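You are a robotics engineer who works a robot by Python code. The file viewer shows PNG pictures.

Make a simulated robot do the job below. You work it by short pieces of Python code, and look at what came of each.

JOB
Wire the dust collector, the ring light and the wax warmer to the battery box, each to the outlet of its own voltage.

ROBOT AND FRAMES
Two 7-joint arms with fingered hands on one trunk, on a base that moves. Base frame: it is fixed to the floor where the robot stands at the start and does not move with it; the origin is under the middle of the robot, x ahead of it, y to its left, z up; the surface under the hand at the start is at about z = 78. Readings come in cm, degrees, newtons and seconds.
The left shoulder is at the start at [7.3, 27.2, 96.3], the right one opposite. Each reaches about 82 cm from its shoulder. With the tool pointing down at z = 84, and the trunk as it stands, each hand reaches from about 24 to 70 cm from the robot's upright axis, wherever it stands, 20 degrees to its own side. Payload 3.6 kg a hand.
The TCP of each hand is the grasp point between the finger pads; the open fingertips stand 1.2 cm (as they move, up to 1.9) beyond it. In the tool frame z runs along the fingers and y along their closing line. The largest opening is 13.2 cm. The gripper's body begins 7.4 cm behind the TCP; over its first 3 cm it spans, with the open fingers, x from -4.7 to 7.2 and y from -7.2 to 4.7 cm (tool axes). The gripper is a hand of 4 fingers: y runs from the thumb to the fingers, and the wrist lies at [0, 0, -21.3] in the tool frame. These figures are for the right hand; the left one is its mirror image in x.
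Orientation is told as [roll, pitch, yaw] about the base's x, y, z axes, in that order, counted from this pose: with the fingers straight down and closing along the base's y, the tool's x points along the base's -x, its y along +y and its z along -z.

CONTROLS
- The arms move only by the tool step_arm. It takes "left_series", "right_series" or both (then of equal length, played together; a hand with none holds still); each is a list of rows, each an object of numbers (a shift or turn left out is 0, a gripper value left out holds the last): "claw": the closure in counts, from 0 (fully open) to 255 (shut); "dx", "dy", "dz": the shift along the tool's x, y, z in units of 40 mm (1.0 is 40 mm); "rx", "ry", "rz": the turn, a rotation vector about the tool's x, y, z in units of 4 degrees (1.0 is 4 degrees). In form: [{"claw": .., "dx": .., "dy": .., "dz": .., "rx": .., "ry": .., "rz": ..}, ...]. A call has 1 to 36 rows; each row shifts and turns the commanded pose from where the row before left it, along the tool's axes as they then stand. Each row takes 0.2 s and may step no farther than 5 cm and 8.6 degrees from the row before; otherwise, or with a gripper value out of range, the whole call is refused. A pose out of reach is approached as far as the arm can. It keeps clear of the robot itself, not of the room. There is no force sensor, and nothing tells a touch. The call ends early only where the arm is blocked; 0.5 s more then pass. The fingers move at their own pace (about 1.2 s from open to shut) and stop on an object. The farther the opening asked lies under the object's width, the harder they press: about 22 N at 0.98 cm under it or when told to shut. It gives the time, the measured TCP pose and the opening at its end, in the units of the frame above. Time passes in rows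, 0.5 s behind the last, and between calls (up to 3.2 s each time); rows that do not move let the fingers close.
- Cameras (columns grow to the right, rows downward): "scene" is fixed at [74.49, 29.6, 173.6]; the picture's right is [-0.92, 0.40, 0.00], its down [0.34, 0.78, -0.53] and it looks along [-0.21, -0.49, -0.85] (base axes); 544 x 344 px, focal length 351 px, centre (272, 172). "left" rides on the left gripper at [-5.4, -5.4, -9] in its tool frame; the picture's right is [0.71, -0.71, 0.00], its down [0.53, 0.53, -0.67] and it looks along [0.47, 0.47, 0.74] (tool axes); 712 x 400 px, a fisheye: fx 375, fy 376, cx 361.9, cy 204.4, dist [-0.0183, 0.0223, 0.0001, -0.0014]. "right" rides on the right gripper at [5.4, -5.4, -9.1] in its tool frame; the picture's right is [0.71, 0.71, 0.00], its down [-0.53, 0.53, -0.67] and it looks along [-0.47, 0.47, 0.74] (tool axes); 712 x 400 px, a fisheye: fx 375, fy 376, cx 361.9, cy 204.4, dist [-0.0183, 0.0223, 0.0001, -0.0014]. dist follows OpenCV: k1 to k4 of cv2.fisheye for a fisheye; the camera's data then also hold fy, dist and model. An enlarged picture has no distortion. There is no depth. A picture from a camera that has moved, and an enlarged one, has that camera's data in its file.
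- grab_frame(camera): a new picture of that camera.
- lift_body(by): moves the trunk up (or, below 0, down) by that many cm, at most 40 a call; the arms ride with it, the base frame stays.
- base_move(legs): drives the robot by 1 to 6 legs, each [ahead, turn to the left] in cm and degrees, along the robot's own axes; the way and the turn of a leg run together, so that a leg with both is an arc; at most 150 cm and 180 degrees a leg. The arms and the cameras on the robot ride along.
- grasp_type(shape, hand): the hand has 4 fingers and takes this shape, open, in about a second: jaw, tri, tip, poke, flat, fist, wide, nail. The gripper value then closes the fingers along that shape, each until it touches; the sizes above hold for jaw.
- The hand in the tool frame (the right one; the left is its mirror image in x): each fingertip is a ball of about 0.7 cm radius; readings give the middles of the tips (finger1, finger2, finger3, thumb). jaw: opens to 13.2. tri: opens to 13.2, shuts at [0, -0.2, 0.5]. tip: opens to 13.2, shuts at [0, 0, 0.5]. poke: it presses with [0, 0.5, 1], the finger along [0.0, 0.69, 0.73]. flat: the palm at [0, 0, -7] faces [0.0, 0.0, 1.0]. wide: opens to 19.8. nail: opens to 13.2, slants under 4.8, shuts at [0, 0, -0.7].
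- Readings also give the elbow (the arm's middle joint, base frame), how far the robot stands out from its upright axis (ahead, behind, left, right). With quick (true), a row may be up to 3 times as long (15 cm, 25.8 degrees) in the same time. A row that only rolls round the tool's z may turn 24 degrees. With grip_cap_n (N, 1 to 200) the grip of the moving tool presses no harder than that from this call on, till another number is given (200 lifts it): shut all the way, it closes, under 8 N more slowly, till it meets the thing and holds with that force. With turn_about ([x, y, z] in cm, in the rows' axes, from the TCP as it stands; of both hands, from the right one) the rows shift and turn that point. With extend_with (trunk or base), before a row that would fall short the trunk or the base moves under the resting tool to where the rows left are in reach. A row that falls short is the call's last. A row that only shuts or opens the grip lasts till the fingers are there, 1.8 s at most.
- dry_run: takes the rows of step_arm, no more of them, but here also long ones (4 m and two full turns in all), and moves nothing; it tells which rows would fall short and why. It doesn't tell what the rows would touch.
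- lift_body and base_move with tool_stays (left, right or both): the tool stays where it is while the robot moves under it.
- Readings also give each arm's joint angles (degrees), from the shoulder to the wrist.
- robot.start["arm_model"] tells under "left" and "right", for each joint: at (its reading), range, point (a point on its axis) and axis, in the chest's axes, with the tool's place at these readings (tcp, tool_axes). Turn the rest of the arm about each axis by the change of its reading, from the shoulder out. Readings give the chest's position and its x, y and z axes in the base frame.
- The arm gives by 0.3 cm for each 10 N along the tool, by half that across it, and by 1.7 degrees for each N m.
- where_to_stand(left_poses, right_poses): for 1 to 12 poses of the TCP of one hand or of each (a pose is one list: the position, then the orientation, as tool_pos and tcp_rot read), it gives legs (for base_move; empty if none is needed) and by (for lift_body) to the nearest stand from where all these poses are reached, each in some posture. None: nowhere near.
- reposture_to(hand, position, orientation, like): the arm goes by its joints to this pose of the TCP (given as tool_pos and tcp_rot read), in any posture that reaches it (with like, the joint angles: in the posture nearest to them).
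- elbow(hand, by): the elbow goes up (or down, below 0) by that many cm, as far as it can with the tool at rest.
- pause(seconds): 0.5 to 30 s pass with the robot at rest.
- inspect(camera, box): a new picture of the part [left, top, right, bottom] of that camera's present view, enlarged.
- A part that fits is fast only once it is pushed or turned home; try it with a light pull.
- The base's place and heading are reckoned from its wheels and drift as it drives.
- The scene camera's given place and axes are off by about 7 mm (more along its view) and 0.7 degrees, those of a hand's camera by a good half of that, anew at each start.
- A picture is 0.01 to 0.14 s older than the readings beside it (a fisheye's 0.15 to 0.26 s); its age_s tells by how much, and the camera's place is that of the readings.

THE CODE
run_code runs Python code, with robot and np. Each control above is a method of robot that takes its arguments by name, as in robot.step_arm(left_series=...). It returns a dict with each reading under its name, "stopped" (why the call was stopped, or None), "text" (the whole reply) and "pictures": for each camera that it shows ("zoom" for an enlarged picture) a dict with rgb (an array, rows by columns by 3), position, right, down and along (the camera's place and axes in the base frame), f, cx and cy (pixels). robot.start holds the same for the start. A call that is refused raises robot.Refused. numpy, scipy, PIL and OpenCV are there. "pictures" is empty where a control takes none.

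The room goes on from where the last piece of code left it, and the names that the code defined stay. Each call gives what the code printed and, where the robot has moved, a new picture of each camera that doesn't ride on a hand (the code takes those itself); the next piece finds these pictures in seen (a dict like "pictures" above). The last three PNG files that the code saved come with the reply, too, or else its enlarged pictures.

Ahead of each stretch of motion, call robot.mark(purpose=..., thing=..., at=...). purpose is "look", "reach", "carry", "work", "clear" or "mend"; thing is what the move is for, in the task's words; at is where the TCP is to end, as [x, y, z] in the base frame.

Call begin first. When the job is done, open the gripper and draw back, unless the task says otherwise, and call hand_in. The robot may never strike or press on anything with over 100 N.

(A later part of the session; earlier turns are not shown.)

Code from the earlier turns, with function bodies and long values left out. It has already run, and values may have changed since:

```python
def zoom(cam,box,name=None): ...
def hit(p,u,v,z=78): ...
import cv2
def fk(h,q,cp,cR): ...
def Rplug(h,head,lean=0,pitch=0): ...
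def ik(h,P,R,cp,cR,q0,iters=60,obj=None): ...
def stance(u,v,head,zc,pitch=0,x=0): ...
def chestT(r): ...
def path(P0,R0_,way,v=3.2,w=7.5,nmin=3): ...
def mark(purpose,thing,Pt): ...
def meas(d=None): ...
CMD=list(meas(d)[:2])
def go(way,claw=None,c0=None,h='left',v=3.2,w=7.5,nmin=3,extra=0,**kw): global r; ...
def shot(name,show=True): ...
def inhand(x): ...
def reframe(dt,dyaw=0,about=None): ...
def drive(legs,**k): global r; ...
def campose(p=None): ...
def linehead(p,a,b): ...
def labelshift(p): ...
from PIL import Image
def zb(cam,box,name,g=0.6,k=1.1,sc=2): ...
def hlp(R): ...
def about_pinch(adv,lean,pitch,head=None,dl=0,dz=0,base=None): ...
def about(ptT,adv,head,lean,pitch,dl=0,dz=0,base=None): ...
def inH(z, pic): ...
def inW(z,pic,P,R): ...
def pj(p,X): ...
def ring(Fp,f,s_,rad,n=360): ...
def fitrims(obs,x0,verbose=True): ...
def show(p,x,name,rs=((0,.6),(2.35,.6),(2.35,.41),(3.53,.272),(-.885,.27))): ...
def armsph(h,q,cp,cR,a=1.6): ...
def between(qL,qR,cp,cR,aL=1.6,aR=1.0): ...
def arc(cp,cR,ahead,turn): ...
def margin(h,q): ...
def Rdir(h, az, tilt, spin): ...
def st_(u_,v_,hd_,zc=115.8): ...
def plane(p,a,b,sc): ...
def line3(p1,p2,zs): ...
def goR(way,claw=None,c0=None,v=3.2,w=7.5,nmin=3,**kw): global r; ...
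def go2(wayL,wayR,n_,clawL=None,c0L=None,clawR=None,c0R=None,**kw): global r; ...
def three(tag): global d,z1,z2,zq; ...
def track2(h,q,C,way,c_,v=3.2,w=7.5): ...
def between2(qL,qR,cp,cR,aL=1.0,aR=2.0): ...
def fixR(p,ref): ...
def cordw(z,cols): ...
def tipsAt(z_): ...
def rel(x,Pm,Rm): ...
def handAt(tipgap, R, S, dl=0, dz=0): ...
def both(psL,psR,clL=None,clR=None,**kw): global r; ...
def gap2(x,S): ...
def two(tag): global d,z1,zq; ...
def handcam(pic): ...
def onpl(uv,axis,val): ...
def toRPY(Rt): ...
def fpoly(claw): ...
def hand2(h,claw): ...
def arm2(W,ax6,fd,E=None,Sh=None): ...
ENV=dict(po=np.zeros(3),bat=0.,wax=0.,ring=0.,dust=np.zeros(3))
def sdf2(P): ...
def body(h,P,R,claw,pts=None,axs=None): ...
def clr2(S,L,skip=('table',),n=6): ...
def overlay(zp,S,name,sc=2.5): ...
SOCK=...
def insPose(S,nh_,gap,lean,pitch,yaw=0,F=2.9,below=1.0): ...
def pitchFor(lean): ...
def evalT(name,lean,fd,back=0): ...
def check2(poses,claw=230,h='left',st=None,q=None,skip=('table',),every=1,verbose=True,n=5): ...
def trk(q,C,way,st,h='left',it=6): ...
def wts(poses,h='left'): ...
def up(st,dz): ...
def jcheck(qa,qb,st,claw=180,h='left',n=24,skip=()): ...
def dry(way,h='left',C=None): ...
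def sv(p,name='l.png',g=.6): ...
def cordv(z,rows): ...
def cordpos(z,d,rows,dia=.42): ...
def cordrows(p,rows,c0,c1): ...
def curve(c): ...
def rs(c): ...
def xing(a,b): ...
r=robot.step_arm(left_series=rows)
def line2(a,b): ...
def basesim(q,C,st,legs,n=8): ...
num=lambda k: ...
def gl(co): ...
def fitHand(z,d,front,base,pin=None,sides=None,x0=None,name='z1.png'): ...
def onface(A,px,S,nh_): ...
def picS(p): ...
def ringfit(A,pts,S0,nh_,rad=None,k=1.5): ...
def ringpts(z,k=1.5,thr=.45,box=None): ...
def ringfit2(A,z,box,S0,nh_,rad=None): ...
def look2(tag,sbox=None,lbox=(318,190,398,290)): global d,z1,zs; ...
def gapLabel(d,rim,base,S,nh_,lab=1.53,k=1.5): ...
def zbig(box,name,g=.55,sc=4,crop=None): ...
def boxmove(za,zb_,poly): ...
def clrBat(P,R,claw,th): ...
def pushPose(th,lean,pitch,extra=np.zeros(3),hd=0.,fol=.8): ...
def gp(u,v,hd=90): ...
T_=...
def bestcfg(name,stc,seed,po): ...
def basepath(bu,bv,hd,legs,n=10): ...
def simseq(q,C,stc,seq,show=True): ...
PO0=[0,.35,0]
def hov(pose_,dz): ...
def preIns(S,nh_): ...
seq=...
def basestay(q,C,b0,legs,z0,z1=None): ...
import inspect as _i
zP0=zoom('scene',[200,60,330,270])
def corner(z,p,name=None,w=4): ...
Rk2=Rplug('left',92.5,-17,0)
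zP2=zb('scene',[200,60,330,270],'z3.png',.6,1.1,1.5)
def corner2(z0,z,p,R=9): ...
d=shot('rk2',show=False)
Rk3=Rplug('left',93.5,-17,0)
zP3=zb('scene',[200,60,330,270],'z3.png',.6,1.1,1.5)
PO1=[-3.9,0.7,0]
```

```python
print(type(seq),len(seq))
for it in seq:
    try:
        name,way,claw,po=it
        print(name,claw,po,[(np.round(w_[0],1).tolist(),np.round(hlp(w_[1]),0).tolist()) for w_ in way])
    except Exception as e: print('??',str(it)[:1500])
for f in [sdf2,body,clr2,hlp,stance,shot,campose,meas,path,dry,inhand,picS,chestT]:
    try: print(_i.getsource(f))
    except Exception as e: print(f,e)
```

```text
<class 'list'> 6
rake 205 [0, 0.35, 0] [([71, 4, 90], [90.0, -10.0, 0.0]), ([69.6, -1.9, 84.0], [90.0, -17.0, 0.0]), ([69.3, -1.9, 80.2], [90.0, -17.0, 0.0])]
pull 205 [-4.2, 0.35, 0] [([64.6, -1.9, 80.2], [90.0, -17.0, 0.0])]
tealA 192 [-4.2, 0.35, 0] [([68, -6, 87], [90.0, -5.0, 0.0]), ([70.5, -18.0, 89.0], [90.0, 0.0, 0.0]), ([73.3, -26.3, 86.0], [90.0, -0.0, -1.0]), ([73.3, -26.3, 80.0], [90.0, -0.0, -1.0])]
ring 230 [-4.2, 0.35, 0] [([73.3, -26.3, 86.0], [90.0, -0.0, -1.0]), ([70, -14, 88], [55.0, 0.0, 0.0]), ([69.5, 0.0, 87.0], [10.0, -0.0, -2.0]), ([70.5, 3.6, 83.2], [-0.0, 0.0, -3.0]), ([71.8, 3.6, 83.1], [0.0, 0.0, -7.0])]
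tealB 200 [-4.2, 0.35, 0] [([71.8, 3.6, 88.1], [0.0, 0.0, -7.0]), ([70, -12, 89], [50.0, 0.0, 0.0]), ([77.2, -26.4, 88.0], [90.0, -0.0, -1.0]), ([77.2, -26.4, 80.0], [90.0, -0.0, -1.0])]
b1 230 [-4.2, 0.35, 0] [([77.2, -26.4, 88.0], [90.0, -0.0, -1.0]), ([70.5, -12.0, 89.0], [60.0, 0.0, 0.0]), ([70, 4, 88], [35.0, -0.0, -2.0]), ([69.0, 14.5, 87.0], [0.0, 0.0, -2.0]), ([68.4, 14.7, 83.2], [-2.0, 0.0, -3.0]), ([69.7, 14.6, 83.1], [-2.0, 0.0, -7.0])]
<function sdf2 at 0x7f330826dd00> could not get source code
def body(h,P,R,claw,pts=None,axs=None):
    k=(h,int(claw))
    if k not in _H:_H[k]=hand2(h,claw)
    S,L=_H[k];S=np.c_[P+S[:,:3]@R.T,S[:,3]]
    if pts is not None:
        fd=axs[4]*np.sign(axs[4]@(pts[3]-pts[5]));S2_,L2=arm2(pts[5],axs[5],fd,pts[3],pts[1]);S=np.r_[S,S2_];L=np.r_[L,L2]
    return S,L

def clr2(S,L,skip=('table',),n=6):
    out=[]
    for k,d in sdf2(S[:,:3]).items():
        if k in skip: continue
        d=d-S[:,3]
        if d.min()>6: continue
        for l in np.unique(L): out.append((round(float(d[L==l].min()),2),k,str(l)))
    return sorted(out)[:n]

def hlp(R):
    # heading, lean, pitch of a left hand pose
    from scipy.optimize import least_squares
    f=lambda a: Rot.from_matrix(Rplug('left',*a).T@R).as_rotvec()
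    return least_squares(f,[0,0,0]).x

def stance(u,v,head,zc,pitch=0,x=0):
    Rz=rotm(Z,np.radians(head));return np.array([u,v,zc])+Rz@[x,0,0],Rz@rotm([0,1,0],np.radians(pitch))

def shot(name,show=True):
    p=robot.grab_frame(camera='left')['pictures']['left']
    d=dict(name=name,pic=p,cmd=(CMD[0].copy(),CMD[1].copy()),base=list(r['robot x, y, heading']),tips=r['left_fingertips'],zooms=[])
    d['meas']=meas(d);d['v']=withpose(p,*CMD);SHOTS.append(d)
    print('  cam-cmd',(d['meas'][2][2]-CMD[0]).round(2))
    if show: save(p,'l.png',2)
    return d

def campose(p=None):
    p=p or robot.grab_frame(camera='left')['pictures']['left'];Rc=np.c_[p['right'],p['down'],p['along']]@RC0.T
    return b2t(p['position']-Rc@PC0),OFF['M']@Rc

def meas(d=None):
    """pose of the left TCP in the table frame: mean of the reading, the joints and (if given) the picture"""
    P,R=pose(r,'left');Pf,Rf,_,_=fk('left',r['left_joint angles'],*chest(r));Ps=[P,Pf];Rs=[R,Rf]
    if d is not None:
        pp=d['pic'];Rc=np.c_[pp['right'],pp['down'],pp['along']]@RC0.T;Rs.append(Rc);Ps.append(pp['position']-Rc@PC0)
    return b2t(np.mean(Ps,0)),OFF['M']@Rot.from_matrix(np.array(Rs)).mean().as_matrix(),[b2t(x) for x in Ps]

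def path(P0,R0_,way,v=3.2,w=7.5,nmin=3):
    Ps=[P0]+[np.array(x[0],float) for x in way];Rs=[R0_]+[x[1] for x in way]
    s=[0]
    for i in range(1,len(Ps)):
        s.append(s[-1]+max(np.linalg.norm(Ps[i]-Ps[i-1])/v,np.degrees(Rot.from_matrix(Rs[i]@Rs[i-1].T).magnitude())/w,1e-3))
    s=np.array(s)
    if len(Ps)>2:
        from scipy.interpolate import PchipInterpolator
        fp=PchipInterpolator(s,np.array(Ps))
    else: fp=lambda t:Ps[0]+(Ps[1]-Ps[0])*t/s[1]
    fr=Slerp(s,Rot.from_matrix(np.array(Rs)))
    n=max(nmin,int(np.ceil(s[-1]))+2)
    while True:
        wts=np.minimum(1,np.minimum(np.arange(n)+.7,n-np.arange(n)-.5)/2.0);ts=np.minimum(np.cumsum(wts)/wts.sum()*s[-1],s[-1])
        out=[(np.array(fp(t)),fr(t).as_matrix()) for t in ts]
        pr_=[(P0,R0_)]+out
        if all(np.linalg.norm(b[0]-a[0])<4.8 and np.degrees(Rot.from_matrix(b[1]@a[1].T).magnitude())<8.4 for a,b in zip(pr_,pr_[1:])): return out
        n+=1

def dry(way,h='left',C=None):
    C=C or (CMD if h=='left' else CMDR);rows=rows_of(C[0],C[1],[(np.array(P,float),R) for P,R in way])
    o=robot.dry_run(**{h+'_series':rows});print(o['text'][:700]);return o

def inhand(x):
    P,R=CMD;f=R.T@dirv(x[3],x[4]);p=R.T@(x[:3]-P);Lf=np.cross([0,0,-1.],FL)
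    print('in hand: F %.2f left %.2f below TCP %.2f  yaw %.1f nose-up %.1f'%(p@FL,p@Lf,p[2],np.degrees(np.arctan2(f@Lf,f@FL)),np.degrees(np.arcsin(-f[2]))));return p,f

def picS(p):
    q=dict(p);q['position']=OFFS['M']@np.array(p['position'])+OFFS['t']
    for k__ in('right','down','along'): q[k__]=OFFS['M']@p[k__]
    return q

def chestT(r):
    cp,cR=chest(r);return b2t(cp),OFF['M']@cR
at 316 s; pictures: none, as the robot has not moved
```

```python
def simseq(q,C,stc,seq,show=True):
    C=list(C)
    for name,way,claw in seq:
        ps=path(C[0],C[1],way);qs,w,em,mg=check2(ps,claw,st=stc,q=q,every=2,verbose=False,n=3);q=qs[-1];C=list(ps[-1])
        if show: print('  ',name,'err',round(em,1),'mg',round(mg),'j6max',qs[:,5].max().round(),'j4min',qs[:,3].min().round(),q.round().astype(int).tolist(),'E',fk('left',q,*stc)[2][3].round().astype(int).tolist(),[(a,b[0][:6],b[1]) for a,b,c in w])
    return q,C
sq=[(a,b,c) for a,b,c,_ in seq[2:]]
q0=np.array(r['left_joint angles'],float);st0=chestT(r);print(st0[0],np.degrees(np.arctan2(st0[1][1,0],st0[1][0,0])))
print('here');simseq(q0,CMD,st0,sq)
up=[(np.array([65.6,-2.3,81.6]),Rplug('left',92,-16,0)),(np.array([68,-6,87.]),Rplug('left',90,-5,0)),(np.array([70.5,-14,89.]),Rplug('left',90,0,0))]
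q1,C1=simseq(q0,CMD,st0,[('up',up,192)])
hd0=np.degrees(np.arctan2(st0[1][1,0],st0[1][0,0]));b0=(st0[0][0],st0[0][1],hd0)
for legs,z1_ in [([[-3,-38],[-9,0]],128),([[-3,-38],[-4,0]],128),([[-3,-38]],128),([[-3,-38],[-9,0]],132.4),([[0,-20]],132.4)]:
    q2,b2_,st2=basestay(q1,C1,b0,legs,132.4,z1_)
    simseq(q2,C1,st2,[('tealA',sq[0][1][2:],192)]+sq[1:])
```

```text
[ 13.55  -0.07 132.41] -51.79849730688882
here
   tealA err 3.4 mg 0 j6max -59.0 j4min 2.0 [58, 11, -64, 2, 77, -59, 96] E [53, -7, 117] [(0.62, 'pfing', 'fing'), (0.62, 'tray', 'fing'), (0.69, 'tray', 'knuck')]
   ring err 119.1 mg 0 j6max -62.0 j4min 2.0 [170, -21, 8, 2, 151, -115, -172] E [17, -2, 155] [(0.7, 'ringb', 'knuck'), (0.85, 'ringb', 'fing'), (1.24, 'pfing', 'fing')]
   tealB err 126.4 mg 0 j6max -115.0 j4min 2.0 [170, 12, -2, 2, 133, -115, -172] E [29, 6, 165] [(0.71, 'ringb', 'knuck'), (0.86, 'ringb', 'fing'), (2.04, 'pot', 'fing')]
   b1 err 120.0 mg 0 j6max -115.0 j4min 2.0 [170, -23, -15, 2, 113, -115, -172] E [16, -3, 153] [(0.91, 'bat', 'knuck'), (0.97, 'strutL', 'cam'), (1.09, 'bat', 'fing')]
   up err 0.0 mg 41 j6max -64.0 j4min 82.0 [41, 53, -58, 82, 67, -74, 131] E [66, 13, 119] [(1.2, 'plate', 'fing'), (2.53, 'pot', 'fing'), (2.53, 'pot', 'knuck')]
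base [[-3, -38], [-9, 0]] [ 16.2  12.  -89.8] 128 stay u 33.3 mg 7 j6 -34 [  5.  95. -46. 109.  81. -50. 156.] 0.0 E [ 76.   7. 129.]
   tealA err 0.0 mg 18 j6max -53.0 j4min 66.0 [25, 65, -49, 66, 78, -62, 136] E [71, -2, 116] [(0.62, 'pfing', 'fing'), (0.62, 'tray', 'fing'), (0.69, 'tray', 'knuck')]
   ring err 0.0 mg 19 j6max -26.0 j4min 69.0 [-17, 101, -58, 120, 33, -30, 105] E [76, 11, 131] [(0.7, 'ringb', 'knuck'), (0.85, 'ringb', 'fing'), (1.24, 'pfing', 'fing')]
   tealB err 0.0 mg 17 j6max -25.0 j4min 56.0 [25, 63, -46, 56, 80, -63, 126] E [70, -2, 115] [(0.71, 'ringb', 'knuck'), (0.86, 'ringb', 'fing'), (2.04, 'pot', 'fing')]
   b1 err 0.0 mg 13 j6max -18.0 j4min 59.0 [-29, 101, -66, 124, -10, -30, 138] E [76, 13, 132] [(0.91, 'bat', 'knuck'), (0.97, 'strutL', 'cam'), (1.09, 'bat', 'fing')]
base [[-3, -38], [-4, 0]] [ 16.3   7.  -89.8] 128 stay u 33.3 mg 7 j6 -34 [ -2. 102. -48. 116.  79. -40. 160.] 0.0 E [ 75.   4. 133.]
   tealA err 0.0 mg 15 j6max -43.0 j4min 78.0 [17, 72, -49, 78, 78, -57, 141] E [73, -3, 118] [(0.62, 'pfing', 'fing'), (0.62, 'tray', 'fing'), (0.69, 'tray', 'knuck')]
   ring err 0.0 mg 17 j6max -22.0 j4min 80.0 [-24, 102, -60, 121, 15, -26, 120] E [76, 7, 132] [(0.7, 'ringb', 'knuck'), (0.85, 'ringb', 'fing'), (1.24, 'pfing', 'fing')]
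   tealB err 0.0 mg 16 j6max -21.0 j4min 69.0 [14, 69, -41, 69, 79, -60, 131] E [73, -2, 116] [(0.71, 'ringb', 'knuck'), (0.86, 'ringb', 'fing'), (2.04, 'pot', 'fing')]
   b1 err 1.8 mg 0 j6max -17.0 j4min 72.0 [-31, 100, -74, 122, -28, -31, 153] E [75, 9, 131] [(0.91, 'bat', 'knuck'), (0.97, 'strutL', 'cam'), (1.09, 'bat', 'fing')]
base [[-3, -38]] [ 16.3   3.  -89.8] 128 stay u 33.3 mg 7 j6 -34 [ -8. 108. -50. 120.  74. -32. 164.] 0.0 E [ 75.   0. 135.]
   tealA err 0.0 mg 11 j6max -35.0 j4min 86.0 [10, 77, -48, 86, 77, -53, 144] E [74, -4, 120] [(0.62, 'pfing', 'fing'), (0.62, 'tray', 'fing'), (0.69, 'tray', 'knuck')]
   ring err 0.0 mg 16 j6max -20.0 j4min 88.0 [-27, 102, -64, 121, -2, -25, 135] E [76, 4, 133] [(0.7, 'ringb', 'knuck'), (0.85, 'ringb', 'fing'), (1.24, 'pfing', 'fing')]
   tealB err 0.0 mg 15 j6max -18.0 j4min 77.0 [5, 73, -37, 77, 78, -58, 134] E [74, -3, 118] [(0.71, 'ringb', 'knuck'), (0.86, 'ringb', 'fing'), (2.04, 'pot', 'fing')]
   b1 err 6.0 mg 0 j6max -16.0 j4min 80.0 [-26, 98, -87, 119, -42, -35, 164] E [76, 6, 130] [(0.91, 'bat', 'knuck'), (0.97, 'strutL', 'cam'), (1.09, 'bat', 'fing')]
base [[-3, -38], [-9, 0]] [ 16.2  12.  -89.8] 132.4 stay u 33.3 mg 7 j6 -34 [  6.  88. -48. 103.  76. -49. 156.] 0.0 E [ 76.   7. 130.]
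   tealA err 0.0 mg 18 j6max -52.0 j4min 56.0 [26, 58, -51, 56, 78, -58, 131] E [69, -3, 118] [(0.62, 'pfing', 'fing'), (0.62, 'tray', 'fing'), (0.69, 'tray', 'knuck')]
   ring err 0.0 mg 26 j6max -28.0 j4min 59.0 [-14, 92, -60, 112, 32, -31, 101] E [76, 12, 131] [(0.7, 'ringb', 'knuck'), (0.85, 'ringb', 'fing'), (1.24, 'pfing', 'fing')]
   tealB err 0.0 mg 23 j6max -29.0 j4min 43.0 [28, 56, -49, 43, 82, -58, 120] E [68, -4, 117] [(0.71, 'ringb', 'knuck'), (0.86, 'ringb', 'fing'), (2.04, 'pot', 'fing')]
   b1 err 0.0 mg 22 j6max -21.0 j4min 48.0 [-34, 91, -58, 116, -2, -29, 126] E [75, 16, 132] [(0.91, 'bat', 'knuck'), (0.97, 'strutL', 'cam'), (1.09, 'bat', 'fing')]
base [[0, -20]] [ 15.5   0.4 -71.8] 132.4 stay u 33.9 mg 24 j6 -59 [ 16.  80. -51. 105.  69. -59. 148.] 0.0 E [ 73.  10. 126.]
   tealA err 0.0 mg 25 j6max -61.0 j4min 61.0 [33, 51, -56, 61, 69, -62, 130] E [68, -2, 116] [(0.62, 'pfing', 'fing'), (0.62, 'tray', 'fing'), (0.69, 'tray', 'knuck')]
   ring err 0.0 mg 27 j6max -33.0 j4min 64.0 [-1, 90, -66, 111, 39, -34, 80] E [73, 16, 130] [(0.7, 'ringb', 'knuck'), (0.85, 'ringb', 'fing'), (1.24, 'pfing', 'fing')]
   tealB err 0.0 mg 25 j6max -34.0 j4min 49.0 [35, 49, -54, 49, 73, -61, 119] E [68, -4, 116] [(0.71, 'ringb', 'knuck'), (0.86, 'ringb', 'fing'), (2.04, 'pot', 'fing')]
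   b1 err 0.0 mg 24 j6max -18.0 j4min 54.0 [-22, 94, -62, 113, 9, -25, 101] E [72, 20, 132] [(0.91, 'bat', 'knuck'), (0.97, 'strutL', 'cam'), (1.09, 'bat', 'fing')]
at 316 s; pictures: none, as the robot has not moved
```

```python
I=lambda S,h:insPose(np.array(S,float),h,0.,0,-8,F=3.05)
Sb1=np.array([73.3,14.5,82.25]);Sb2=np.array([73.6,18.5,82.25]);Sw=np.array([74.25,-10.4,82.25])
pk=[('pinkA',[(np.array([70,0,90.]),Rplug('left',35,0,0)),(np.array([73,-18,92.]),Rplug('left',70,0,0)),hov(T_['pinkA'],7),T_['pinkA']],192),
    ('wax',[hov(T_['pinkA'],7),(np.array([73,-25,89.]),Rplug('left',50,0,0)),hov(preIns(Sw,-10),4),I(Sw,-10)],230),
    ('pinkB',[hov(I(Sw,-10),5),(np.array([73,-25,89.]),Rplug('left',50,0,0)),(np.array([81,-38,87.]),Rplug('left',90,0,-1)),(np.array([81,-38,80.]),Rplug('left',90,0,-1))],192),
    ('b2',[(np.array([81,-38,87.]),Rplug('left',90,0,-1)),(np.array([70.5,-12,89.]),Rplug('left',60,0,0)),(np.array([70,6,88.]),Rplug('left',30,0,0)),hov(preIns(Sb2,-3),4),I(Sb2,-3)],230)]
for legs,z1_ in [([[-3,-38]],135),([[-3,-38],[-4,0]],134),([[-3,-38],[-9,0]],132.4)]:
    q2,b2_,st2=basestay(q1,C1,b0,legs,132.4,z1_)
    q3,C3=simseq(q2,C1,st2,[('tealA',sq[0][1][2:],192)]+sq[1:])
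    for zc in (122,128):
        qq=q3
        for zz_ in np.linspace(z1_,zc,4): qq,e=ik('left',C3[0]+[0,0,5],C3[1],*stance(*b2_,zz_),qq,10)
        print(' z',zc);simseq(qq,[C3[0]+[0,0,5],C3[1]],stance(*b2_,zc),pk)
```

```text
base [[-3, -38]] [ 16.3   3.  -89.8] 135 stay u 33.3 mg 7 j6 -34 [ -7.  93. -51. 110.  66. -35. 164.] 0.0 E [ 76.   1. 134.]
   tealA err 0.0 mg 11 j6max -38.0 j4min 71.0 [13, 66, -53, 71, 76, -48, 139] E [72, -6, 121] [(0.62, 'pfing', 'fing'), (0.62, 'tray', 'fing'), (0.69, 'tray', 'knuck')]
   ring err 0.0 mg 27 j6max -22.0 j4min 74.0 [-27, 88, -60, 109, 8, -26, 119] E [75, 7, 132] [(0.7, 'ringb', 'knuck'), (0.85, 'ringb', 'fing'), (1.24, 'pfing', 'fing')]
   tealB err 0.0 mg 26 j6max -24.0 j4min 62.0 [14, 65, -52, 62, 83, -48, 128] E [72, -6, 121] [(0.71, 'ringb', 'knuck'), (0.86, 'ringb', 'fing'), (2.04, 'pot', 'fing')]
   b1 err 0.0 mg 10 j6max -19.0 j4min 66.0 [-47, 82, -54, 106, -24, -26, 137] E [74, 13, 132] [(0.91, 'bat', 'knuck'), (0.97, 'strutL', 'cam'), (1.09, 'bat', 'fing')]
 z 122
   pinkA err 33.1 mg 0 j6max 35.0 j4min 68.0 [-66, 147, -19, 68, 69, 28, 172] E [66, -16, 136] [(-1.76, 'wall', 'wrist'), (1.38, 'strutL', 'cam'), (1.54, 'poster', 'cam')]
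   wax err 31.8 mg 0 j6max 35.0 j4min 69.0 [-66, 130, -7, 125, 16, -20, 134] E [71, -9, 134] [(-1.8, 'wall', 'wrist'), (0.52, 'wax', 'fing'), (0.65, 'wax', 'knuck')]
   pinkB err 29.7 mg 0 j6max 34.0 j4min 72.0 [-66, 147, -17, 72, 70, 27, 172] E [66, -16, 136] [(-0.74, 'wall', 'wrist'), (0.2, 'wax', 'knuck'), (0.36, 'wax', 'fing')]
   b2 err 28.4 mg 0 j6max 34.0 j4min 73.0 [3, 103, -131, 122, -61, -45, 172] E [75, 3, 127] [(-0.79, 'wall', 'wrist'), (0.42, 'bat', 'fing'), (0.49, 'bat', 'knuck')]
 z 128
   pinkA err 3.3 mg 0 j6max -13.0 j4min 2.0 [41, 48, -41, 19, 74, -67, 106] E [64, -20, 114] [(1.38, 'strutL', 'cam'), (1.54, 'poster', 'cam'), (1.91, 'pot', 'fing')]
   wax err 122.8 mg 0 j6max -56.0 j4min 2.0 [170, -19, 8, 2, 122, -115, -172] E [19, -1, 151] [(0.52, 'wax', 'fing'), (0.65, 'wax', 'knuck'), (1.73, 'strutR', 'cam')]
   pinkB err 123.1 mg 0 j6max -115.0 j4min 2.0 [170, -23, -4, 2, 106, -115, -172] E [17, 0, 149] [(0.2, 'wax', 'knuck'), (0.36, 'wax', 'fing'), (2.01, 'pot', 'knuck')]
   b2 err 123.8 mg 0 j6max -115.0 j4min 2.0 [170, -11, 12, 2, 119, -115, -172] E [22, -1, 154] [(0.42, 'bat', 'fing'), (0.49, 'bat', 'knuck'), (1.63, 'poster', 'cam')]
base [[-3, -38], [-4, 0]] [ 16.3   7.  -89.8] 134 stay u 33.3 mg 7 j6 -34 [ -1.  91. -50. 108.  71. -41. 160.] 0.01 E [ 76.   4. 133.]
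   tealA err 0.0 mg 15 j6max -44.0 j4min 65.0 [18, 63, -52, 65, 77, -52, 136] E [71, -4, 120] [(0.62, 'pfing', 'fing'), (0.62, 'tray', 'fing'), (0.69, 'tray', 'knuck')]
   ring err 0.0 mg 26 j6max -24.0 j4min 68.0 [-21, 90, -60, 111, 19, -28, 111] E [76, 9, 132] [(0.7, 'ringb', 'knuck'), (0.85, 'ringb', 'fing'), (1.24, 'pfing', 'fing')]
   tealB err 0.0 mg 25 j6max -26.0 j4min 55.0 [19, 61, -50, 55, 82, -53, 125] E [70, -5, 119] [(0.71, 'ringb', 'knuck'), (0.86, 'ringb', 'fing'), (2.04, 'pot', 'fing')]
   b1 err 0.0 mg 17 j6max -21.0 j4min 59.0 [-41, 86, -56, 111, -14, -28, 132] E [75, 14, 132] [(0.91, 'bat', 'knuck'), (0.97, 'strutL', 'cam'), (1.09, 'bat', 'fing')]
 z 122
   pinkA err 36.8 mg 0 j6max 35.0 j4min 64.0 [-66, 147, -20, 64, 68, 28, 172] E [66, -11, 136] [(-2.75, 'wall', 'wrist'), (1.38, 'strutL', 'cam'), (1.47, 'wall', 'fore')]
   wax err 35.7 mg 0 j6max 35.0 j4min 64.0 [-66, 140, -5, 121, 12, -15, 147] E [68, -9, 135] [(-2.79, 'wall', 'wrist'), (0.52, 'wax', 'fing'), (0.65, 'wax', 'knuck')]
   pinkB err 33.0 mg 0 j6max 35.0 j4min 68.0 [-66, 147, -19, 68, 69, 28, 172] E [66, -12, 136] [(-1.83, 'wall', 'wrist'), (0.2, 'wax', 'knuck'), (0.36, 'wax', 'fing')]
   b2 err 31.8 mg 0 j6max 34.0 j4min 68.0 [24, 107, -145, 126, -54, -39, 172] E [75, 6, 129] [(-1.87, 'wall', 'wrist'), (0.42, 'bat', 'fing'), (0.49, 'bat', 'knuck')]
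 z 128
   pinkA err 42.2 mg 0 j6max 31.0 j4min 63.0 [-66, 147, -17, 63, 71, 24, 172] E [66, -12, 142] [(-2.06, 'wall', 'wrist'), (1.38, 'strutL', 'cam'), (1.54, 'poster', 'cam')]
   wax err 40.9 mg 0 j6max 31.0 j4min 63.0 [-66, 142, 4, 118, 0, -19, 161] E [67, -11, 141] [(-2.11, 'wall', 'wrist'), (0.52, 'wax', 'fing'), (0.65, 'wax', 'knuck')]
   pinkB err 38.8 mg 0 j6max 30.0 j4min 67.0 [-66, 147, -14, 67, 72, 24, 172] E [66, -12, 142] [(-1.06, 'wall', 'wrist'), (0.2, 'wax', 'knuck'), (0.36, 'wax', 'fing')]
   b2 err 37.5 mg 0 j6max 29.0 j4min 67.0 [-29, 98, -83, 119, -41, -35, 163] E [76, 10, 131] [(-1.11, 'wall', 'wrist'), (0.42, 'bat', 'fing'), (0.49, 'bat', 'knuck')]
base [[-3, -38], [-9, 0]] [ 16.2  12.  -89.8] 132.4 stay u 33.3 mg 7 j6 -34 [  6.  88. -48. 103.  76. -49. 156.] 0.0 E [ 76.   7. 130.]
   tealA err 0.0 mg 18 j6max -52.0 j4min 56.0 [26, 58, -51, 56, 78, -58, 131] E [69, -3, 118] [(0.62, 'pfing', 'fing'), (0.62, 'tray', 'fing'), (0.69, 'tray', 'knuck')]
   ring err 0.0 mg 26 j6max -28.0 j4min 59.0 [-14, 92, -60, 112, 32, -31, 101] E [76, 12, 131] [(0.7, 'ringb', 'knuck'), (0.85, 'ringb', 'fing'), (1.24, 'pfing', 'fing')]
   tealB err 0.0 mg 23 j6max -29.0 j4min 43.0 [28, 56, -49, 43, 82, -58, 120] E [68, -4, 117] [(0.71, 'ringb', 'knuck'), (0.86, 'ringb', 'fing'), (2.04, 'pot', 'fing')]
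   b1 err 0.0 mg 22 j6max -21.0 j4min 48.0 [-34, 91, -58, 116, -2, -29, 126] E [75, 16, 132] [(0.91, 'bat', 'knuck'), (0.97, 'strutL', 'cam'), (1.09, 'bat', 'fing')]
 z 122
   pinkA err 41.9 mg 0 j6max 36.0 j4min 59.0 [-66, 147, -23, 59, 67, 28, 172] E [66, -6, 136] [(-3.77, 'wall', 'wrist'), (0.68, 'wall', 'fore'), (1.38, 'strutL', 'cam')]
   wax err 40.8 mg 0 j6max 36.0 j4min 60.0 [-66, 147, -3, 115, 12, -8, 156] E [66, -7, 136] [(-3.8, 'wall', 'wrist'), (0.52, 'wax', 'fing'), (0.65, 'wall', 'fore')]
   pinkB err 37.7 mg 0 j6max 36.0 j4min 63.0 [-66, 147, -21, 63, 68, 28, 172] E [66, -6, 136] [(-3.03, 'wall', 'wrist'), (0.2, 'wax', 'knuck'), (0.36, 'wax', 'fing')]
   b2 err 36.6 mg 0 j6max 35.0 j4min 63.0 [26, 112, -135, 130, -38, -31, 159] E [74, 12, 131] [(-3.06, 'wall', 'wrist'), (0.42, 'bat', 'fing'), (0.49, 'bat', 'knuck')]
 z 128
   pinkA err 46.8 mg 0 j6max 31.0 j4min 59.0 [-66, 147, -20, 59, 70, 24, 172] E [66, -7, 142] [(-3.18, 'wall', 'wrist'), (1.17, 'wall', 'fore'), (1.38, 'strutL', 'cam')]
   wax err 45.6 mg 0 j6max 31.0 j4min 59.0 [-66, 147, 5, 111, 5, -12, 162] E [65, -7, 142] [(-3.21, 'wall', 'wrist'), (0.52, 'wax', 'fing'), (0.65, 'wax', 'knuck')]
   pinkB err 43.0 mg 0 j6max 31.0 j4min 62.0 [-66, 147, -17, 62, 71, 24, 172] E [66, -7, 142] [(-2.35, 'wall', 'wrist'), (0.2, 'wax', 'knuck'), (0.36, 'wax', 'fing')]
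   b2 err 41.8 mg 0 j6max 30.0 j4min 62.0 [-45, 99, -55, 121, -21, -30, 144] E [75, 16, 132] [(-2.38, 'wall', 'wrist'), (0.42, 'bat', 'fing'), (0.49, 'bat', 'knuck')]
at 316 s; pictures: none, as the robot has not moved
```

```python
for legs in ([[-6,-38],[-6,0]],[[-3,-38],[-9,0]],[[-5,-38],[-7,0]]):
    q2,b2_,st2=basestay(q1,C1,b0,legs,132.4,132.4)
qs,w,em,mg=check2(path(*CMD,up),192)
assert w[0][0]>0.9 and em<.3
mark('clear','poster',up[-1][0])
go(up,claw=192,c0=205)
print('reach' in r['text'])
d=shot('preT',show=False);sv(d['pic'],'a.png');dA=d
zA=zb('left',[250,40,480,260],'z1.png',.6,1.1,1.5);AA=inW(zA,d['pic'],*d['cmd'])
```

```text
base [[-6, -38], [-6, 0]] [ 15.3  11.8 -89.8] 132.4 stay u 33.1 mg 13 j6 -38 [  5.  89. -48. 102.  77. -48. 154.] 0.01 E [ 75.   7. 130.]
base [[-3, -38], [-9, 0]] [ 16.2  12.  -89.8] 132.4 stay u 33.3 mg 7 j6 -34 [  6.  88. -48. 103.  76. -49. 156.] 0.0 E [ 76.   7. 130.]
base [[-5, -38], [-7, 0]] [ 15.6  11.9 -89.8] 132.4 stay u 33.2 mg 11 j6 -37 [  5.  88. -48. 103.  77. -49. 155.] 0.0 E [ 75.   7. 130.]
rows 8 ikerr 0.0 margin 41 q [ 41.  53. -58.  82.  67. -74. 131.] j4 min/max 82.0 92.0 elbow [ 66.  13. 119.] [(1.2, ('plate', 'fing'), 0), (2.53, ('pot', 'fing'), 7), (2.53, ('pot', 'knuck'), 7), (2.59, ('wax', 'fing'), 7), (2.8, ('plate', 'knuck'), 0)]
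t 318.3 stopped None P [ 70.63 -14.05  88.97] head 90.0 nose-up -0.1 up [0.01 0.   1.  ] w 3.09 q [40.4, 52.5, -56.0, 81.6, 66.4, -74.7, 130.1] elbow [ 65.8  13.3 119.2]
  cmd [ 70.5 -14.   89. ] read-cmd [[0.13, -0.05, -0.03], [0.11, 0.03, 0.19]] rot [-0.06  0.27 -0.04]
False
  cam-cmd [ 0.07 -0.07  0.17]
at 318 s; pictures: scene, a.png, z1.png
```

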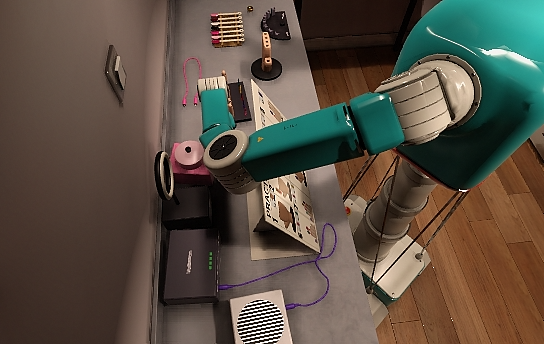

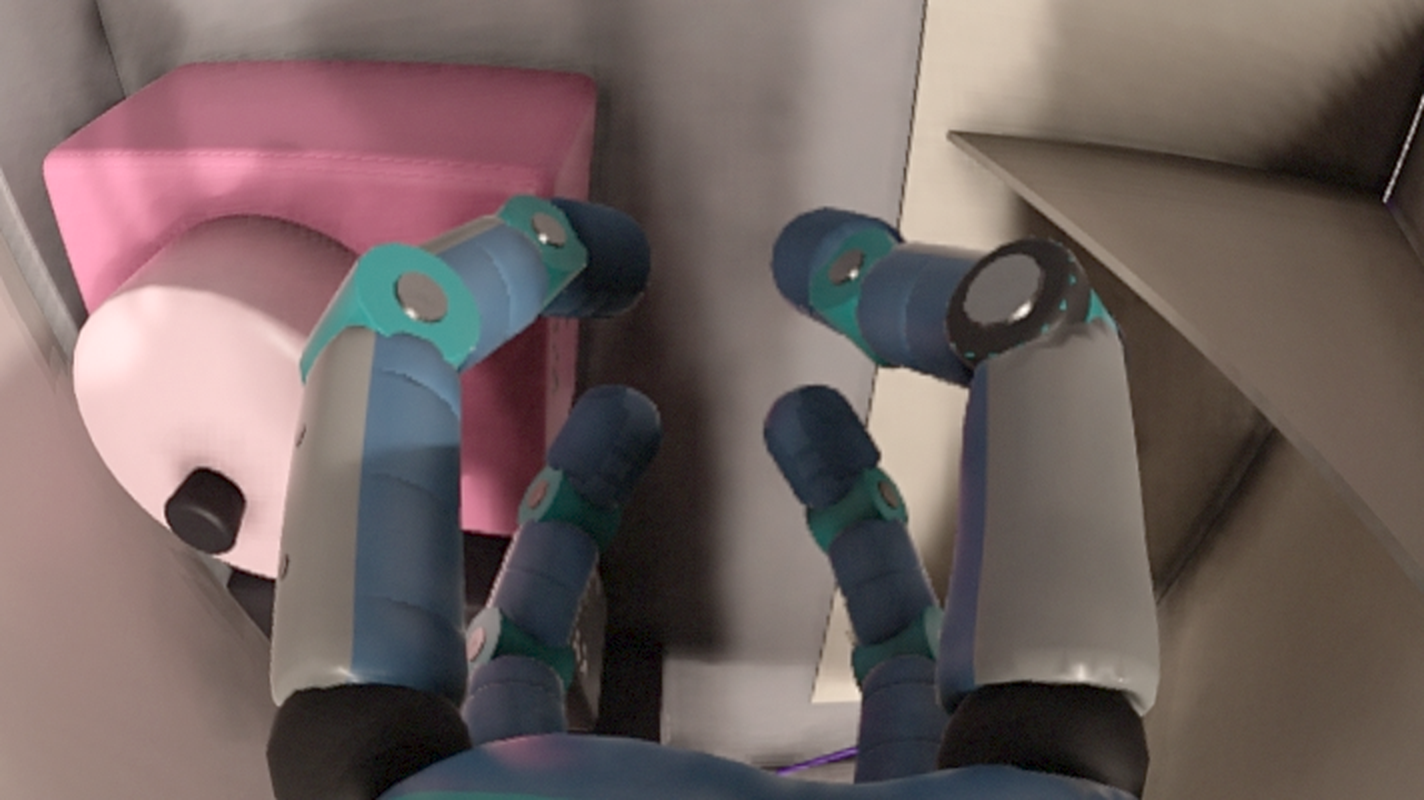

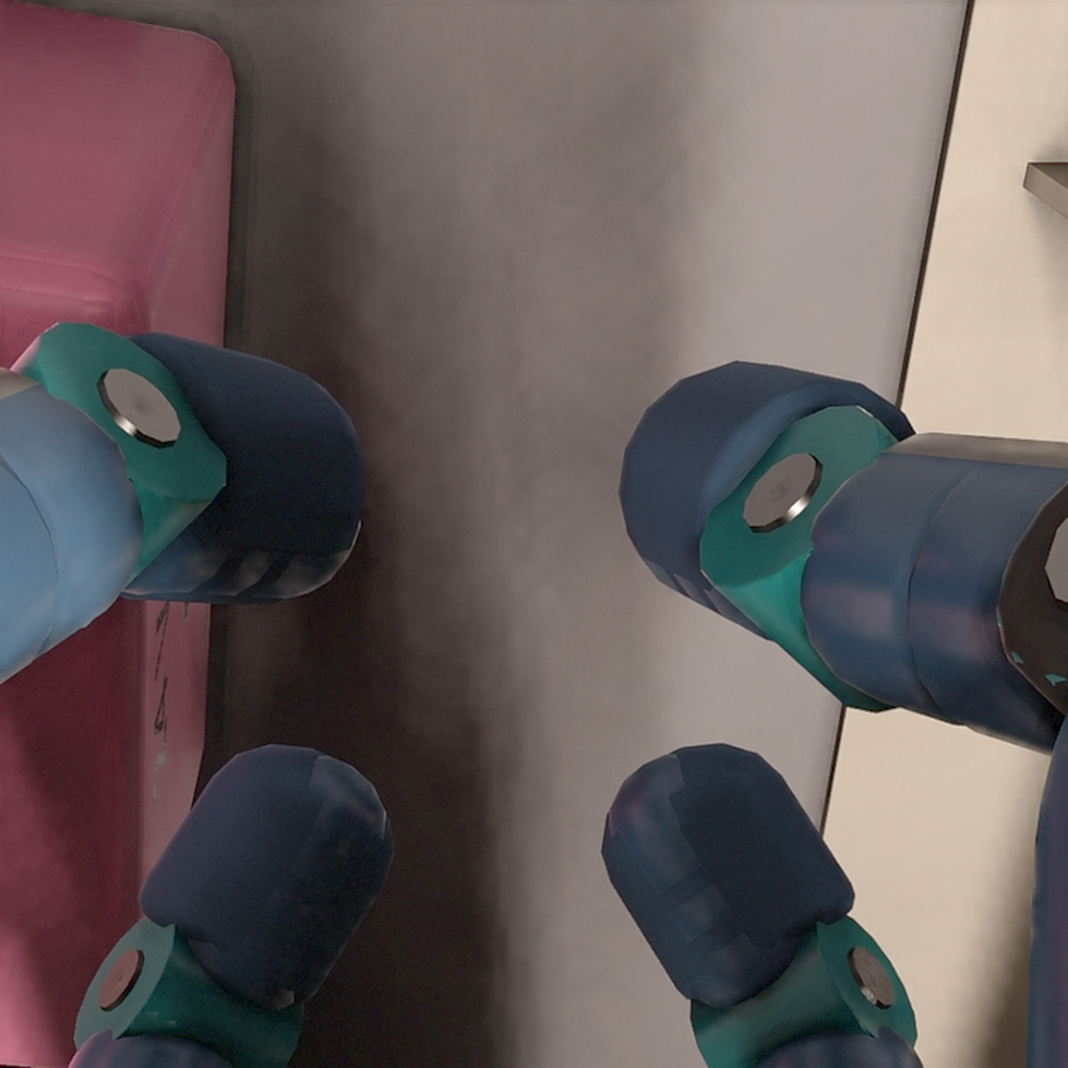

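```python
zA2=zoom('left',[430,20,530,120]);AA2=inW(zA2,dA['pic'],*dA['cmd'])
zA3=zoom('left',[370,315,440,385]);AA3=inW(zA3,dA['pic'],*dA['cmd'])
mark('reach','teal cord (first plug)',np.array([73.3,-26.3,80.]))
drive([[-5,-38],[-7,0]],tool_stays='left')
d=shot('preT2',show=False);sv(d['pic'],'a.png');dB=d
print(r['text'][-900:])
```

```text
t 326.5 stopped None P [ 70.88 -13.17  89.13] head 90.5 nose-up 0.2 up [ 0. -0.  1.] w 3.09 q [3.5, 89.0, -46.6, 101.5, 78.4, -48.1, 152.0] elbow [ 74.    7.7 130.2]
  base [  17.38    7.35 -104.9 ] [ 14.8  11.7 132.6] read-cmd [[0.38, 0.83, 0.13], [0.33, 0.98, 0.25]] [0.19 0.13 0.53]
  cam-cmd [0.32 0.84 0.15]
clock: 326.5
left_tool_pos: [64.68, -32.13, 88.33]
left_tcp_rot: [0.1, 0.2, -60.2]
left_grip_width: 3.09
left_shape: jaw
left_fingertips: [[-2.25, 0.03, 0.5], [0.02, 2.23, 0.45], [2.23, -0.03, 0.61], [-0.01, -2.25, 0.62]]
left_joint angles: [3.5, 89.0, -46.6, 101.5, 78.4, -48.1, 152.0]
left_elbow: [73.37, -12.94, 129.45]
right_tool_pos: [-32.94, -21.16, 137.97]
right_tcp_rot: [-3.5, 19.4, 55.0]
right_grip_width: 1.11
right_shape: jaw
right_fingertips: [[1.21, 0.05, 0.5], [-0.02, 1.3, 0.49], [-1.28, -0.04, 0.53], [0.0, -1.26, 0.47]]
right_joint angles: [81.5, 92.0, -39.5, 107.9, -78.5, 107.0, -31.3]
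right_elbow: [-40.43, 7.84, 142.94]
trunk travel left (down, up): [-59.5, 8.0]
robot x, y, heading: [17.38, 7.35, -104.9]
stands out: [45.9, 26.1, 65.0, 62.5]
chest position: [17.42, 7.03, 131.84]
chest axes: [[-0.257, -0.9664, -0.0025], [0.9664, -0.257, 0.0001], [-0.0007, -0.0023, 1.0]]
at 326 s; pictures: scene, a.png
```

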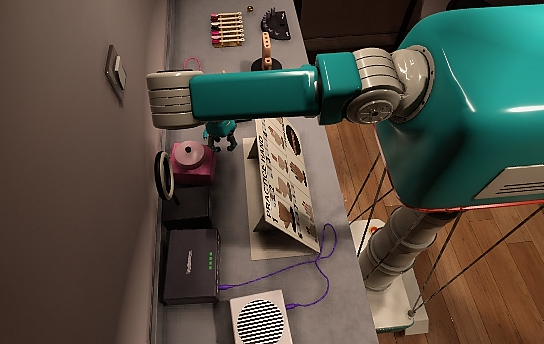

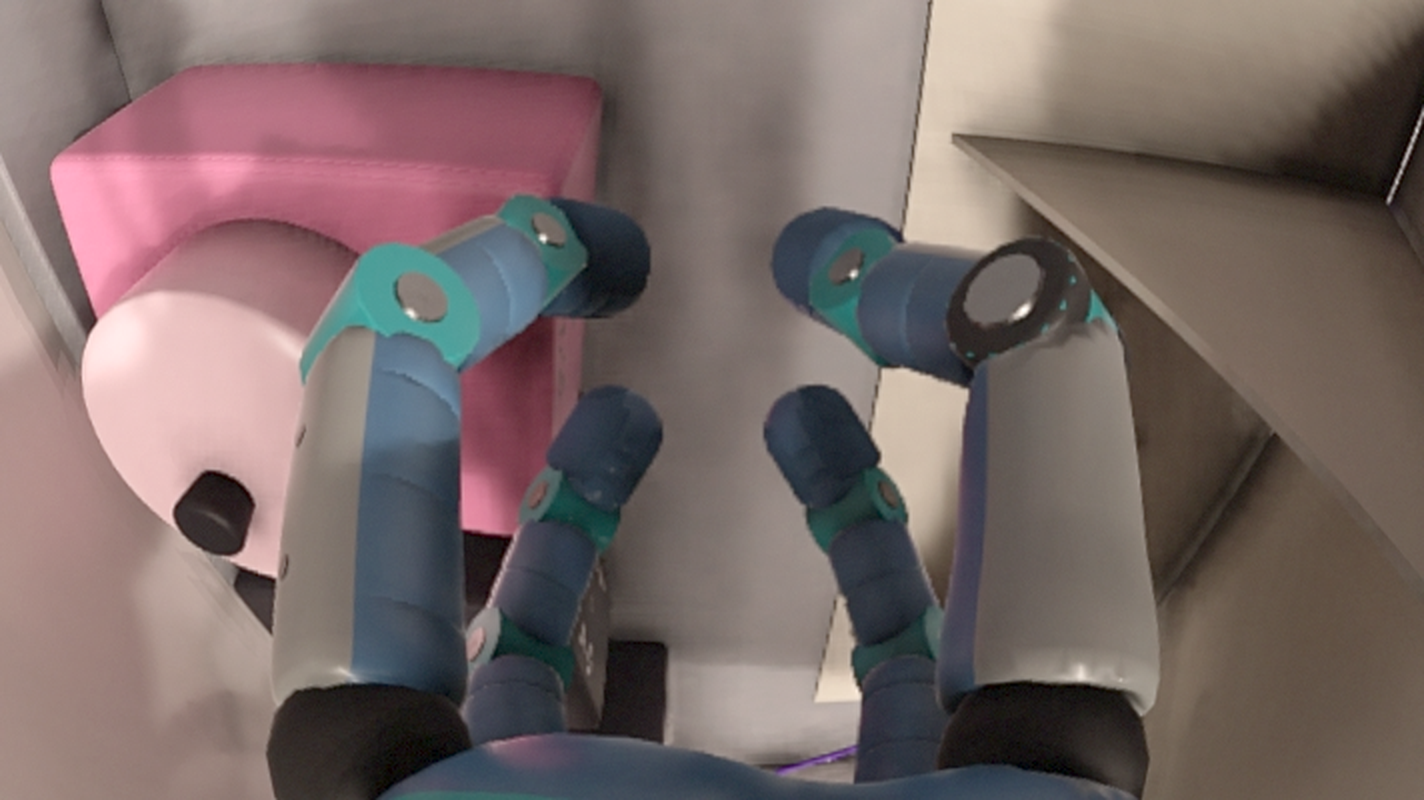

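```python
zB2=zoom('left',[430,20,530,120]);zB3=zoom('left',[370,315,440,385])
CP=campose(dB['pic']);print(CP[0])
BB2=inW(zB2,dB['pic'],*CP);BB3=inW(zB3,dB['pic'],*CP)
CA=None
g=lambda z:np.clip((z['rgb']/255.)**.6*255*1.1,0,255).astype(np.uint8)
print(zA2['rgb'].shape,zA3['rgb'].shape)
Image.fromarray(np.vstack([np.hstack([cv2.resize(g(zA2),(600,600)),cv2.resize(g(zB2),(600,600))]),np.hstack([cv2.resize(g(zA3),(600,600)),cv2.resize(g(zB3),(600,600))])])).save('a.png')
```

```text
[ 70.82 -13.16  89.15]
(712, 712, 3) (712, 712, 3)
at 326 s; pictures: a.png
```

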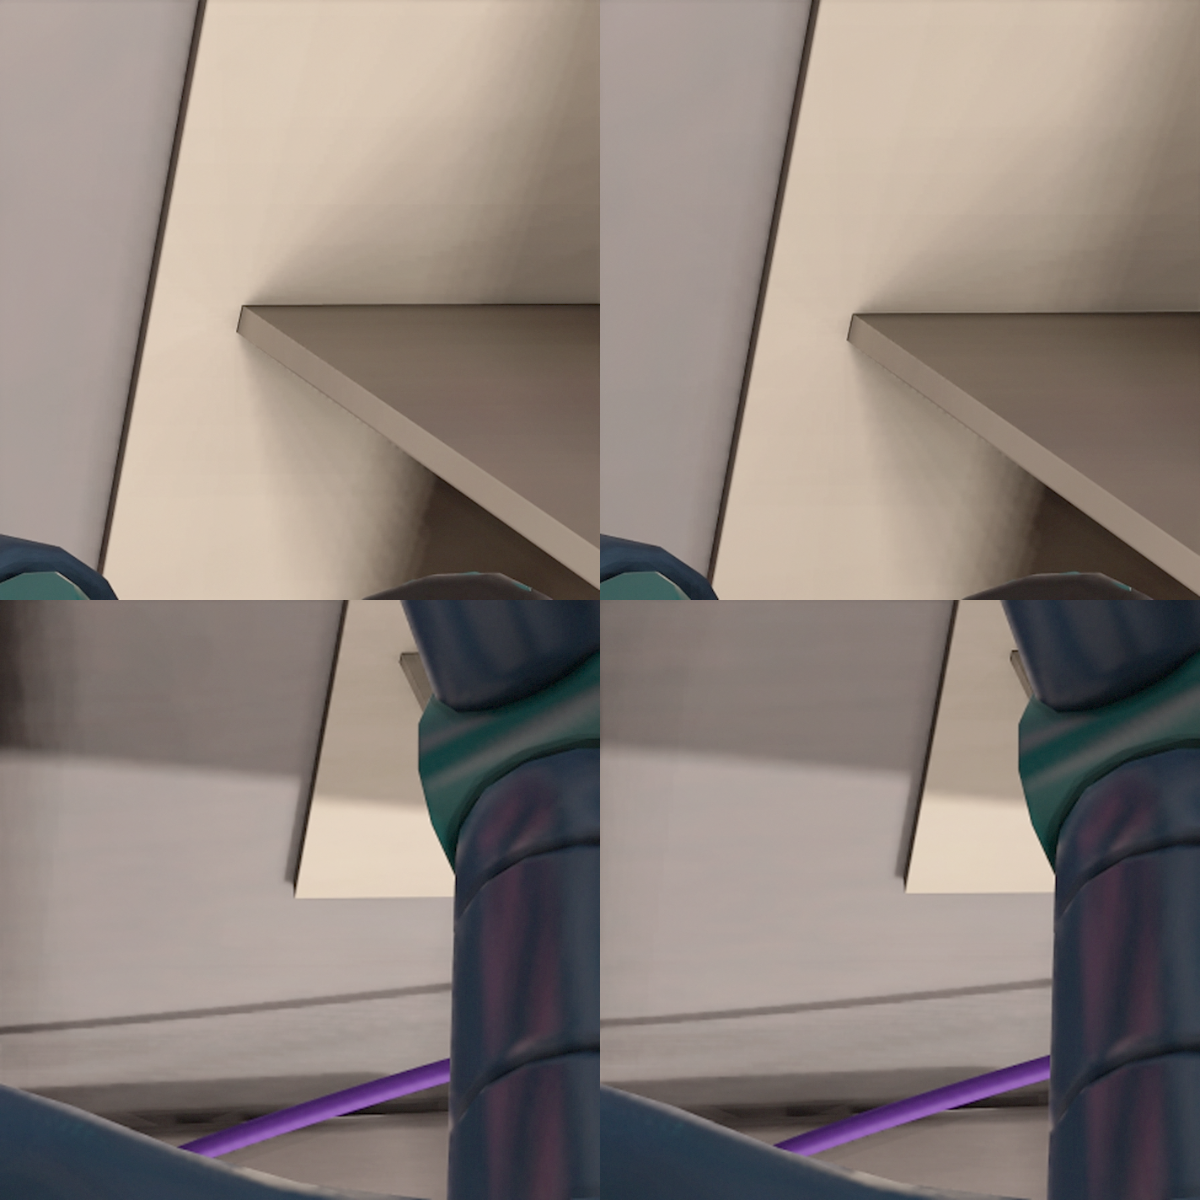

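```python
s_=712/600
# the earlier view, with the measured camera pose
Pa_=dA['meas'][2][2];Ra_=dA['meas'][1]
AA2=inW(zA2,dA['pic'],Pa_,Ra_);AA3=inW(zA3,dA['pic'],Pa_,Ra_)
CPm=(dB['meas'][2][2],dB['meas'][1]);BB2=inW(zB2,dB['pic'],*CPm);BB3=inW(zB3,dB['pic'],*CPm)
a1=hit(AA2,243*s_,306*s_,79.1);b1_=hit(BB2,253.5*s_,314*s_,79.1)
a2=hit(AA3,297*s_,297*s_,79.1);b2__=hit(BB3,306*s_,292*s_,79.1)
a3=hit(AA3,401*s_,54*s_,79.1);b3__=hit(BB3,411.5*s_,51*s_,79.1)
print(a1,b1_,a1-b1_);print(a2,b2__,a2-b2__);print(a3,b3__,a3-b3__)
ang=lambda v:np.degrees(np.arctan2(v[1],v[0]))
print(ang(a2-a1)-ang(b2__-b1_),ang(a3-a1)-ang(b3__-b1_))
```

```text
[ 64.1  -14.42  79.1 ] [ 64.26 -13.46  79.1 ] [-0.16 -0.96  0.  ]
[65.1  18.82 79.1 ] [64.87 19.75 79.1 ] [ 0.24 -0.93  0.  ]
[64.14 10.53 79.1 ] [63.99 11.44 79.1 ] [ 0.15 -0.92  0.  ]
-0.6846521529211742 -0.7215376329463794
at 326 s; pictures: none, as the robot has not moved
```

```python
reframe(np.array([-0.16,-0.95,0]),-0.7,b1_)
CMD[:]=campose();print(CMD[0].round(2),hlp(CMD[1]).round(2),chestT(r)[0].round(1),ang(chestT(r)[1][:,0]))
for z_ in (zP3,):
    pz=picS(z_)
    for nm,p,h_ in [('tealB tip',(261,197),79.5),('tealA tip',(290,195),79.5),('tray c1',(315,153),80.5),('tray c1b',(316,157),78.9),('tray c2',(375,146),80.5),('pf1 base',(325,143),80.5),('pinkA',(238,114),79.5),('pinkB',(209,115),79.5)]:
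        print(nm,hit(pz,p[0]/1.5,p[1]/1.5,h_).round(2))
zs=zb('scene',[180,50,260,150],'z3.png',.55,1.2,2)
Pq=np.array([[73.3,-26.26,80.]]);
for k_ in ('tray','pfing'):
    xs=np.arange(64,76,1.);print(k_,[round(float(sdf2(np.array([[x,-31,82.]]))[k_][0]),1) for x in xs])
```

```text
[ 70.67 -14.19  89.15] [89.89 -0.17 -0.29] [ 14.9  11.3 132.6] -89.8422948405666
tealB tip [ 77.31 -23.23  79.5 ]
tealA tip [ 73.33 -23.15  79.5 ]
tray c1 [ 69.54 -29.41  80.5 ]
tray c1b [ 69.54 -30.02  78.9 ]
tray c2 [ 61.04 -29.78  80.5 ]
pf1 base [ 68.05 -31.1   80.5 ]
pinkA [ 80.55 -38.9   79.5 ]
pinkB [ 84.78 -39.16  79.5 ]
tray [1.9, 1.9, 1.9, 1.9, 1.9, 1.9, 1.9, 2.1, 2.8, 3.6, 4.4, 5.3]
pfing [2.6, 1.6, 0.6, -0.4, -0.7, 0.0, 1.0, 2.0, 3.0, 4.0, 5.0, 6.0]
at 326 s; pictures: z3.png
```

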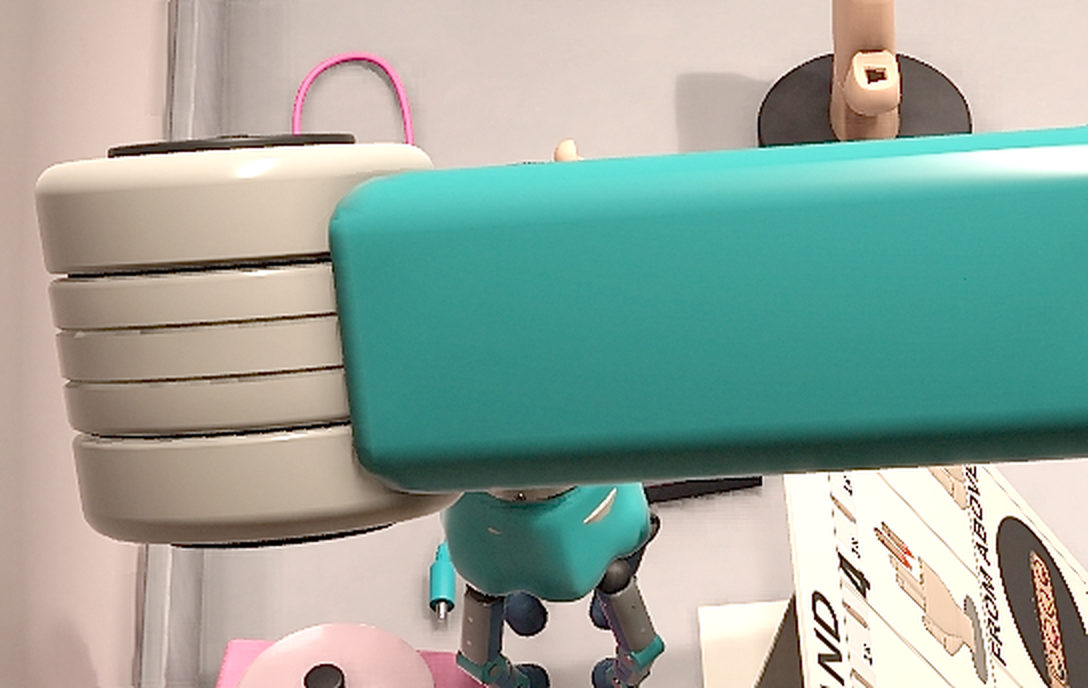

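```python
Rt=Rplug('left',90,0,-1)
way=[(np.array([72.6,-21.5,88.6]),Rt),(np.array([73.3,-26.5,87.]),Rt)]
qs,w,em,mg=check2(path(*CMD,way),192)
assert w[0][0]>1 and em<.3
go(way)
print('reach' in r['text'])
d=shot('tA',show=False);sv(d['pic'],'a.png');dT1=d
```

```text
rows 7 ikerr 0.0 margin 21 q [ 24.  69. -48.  69.  80. -63. 136.] j4 min/max 69.0 99.0 elbow [ 71.  -2. 122.] [(1.01, ('pfing', 'fing'), 6), (1.1, ('pfing', 'knuck'), 6), (2.13, ('pot', 'fing'), 1), (2.23, ('pot', 'knuck'), 0), (2.44, ('wax', 'fing'), 1)]
t 328.8 stopped None P [ 73.42 -26.43  86.85] head 89.7 nose-up 0.8 up [ 0.   -0.01  1.  ] w 3.09 q [23.4, 69.2, -47.2, 69.6, 80.1, -62.9, 135.3] elbow [ 71.   -1.5 122.1]
  cmd [ 73.3 -26.5  87. ] read-cmd [[0.12, 0.07, -0.15], [0.1, 0.21, 0.06]] rot [-0.21  0.13 -0.25]
False
  cam-cmd [ 0.04  0.06 -0.02]
at 329 s; pictures: scene, a.png
```

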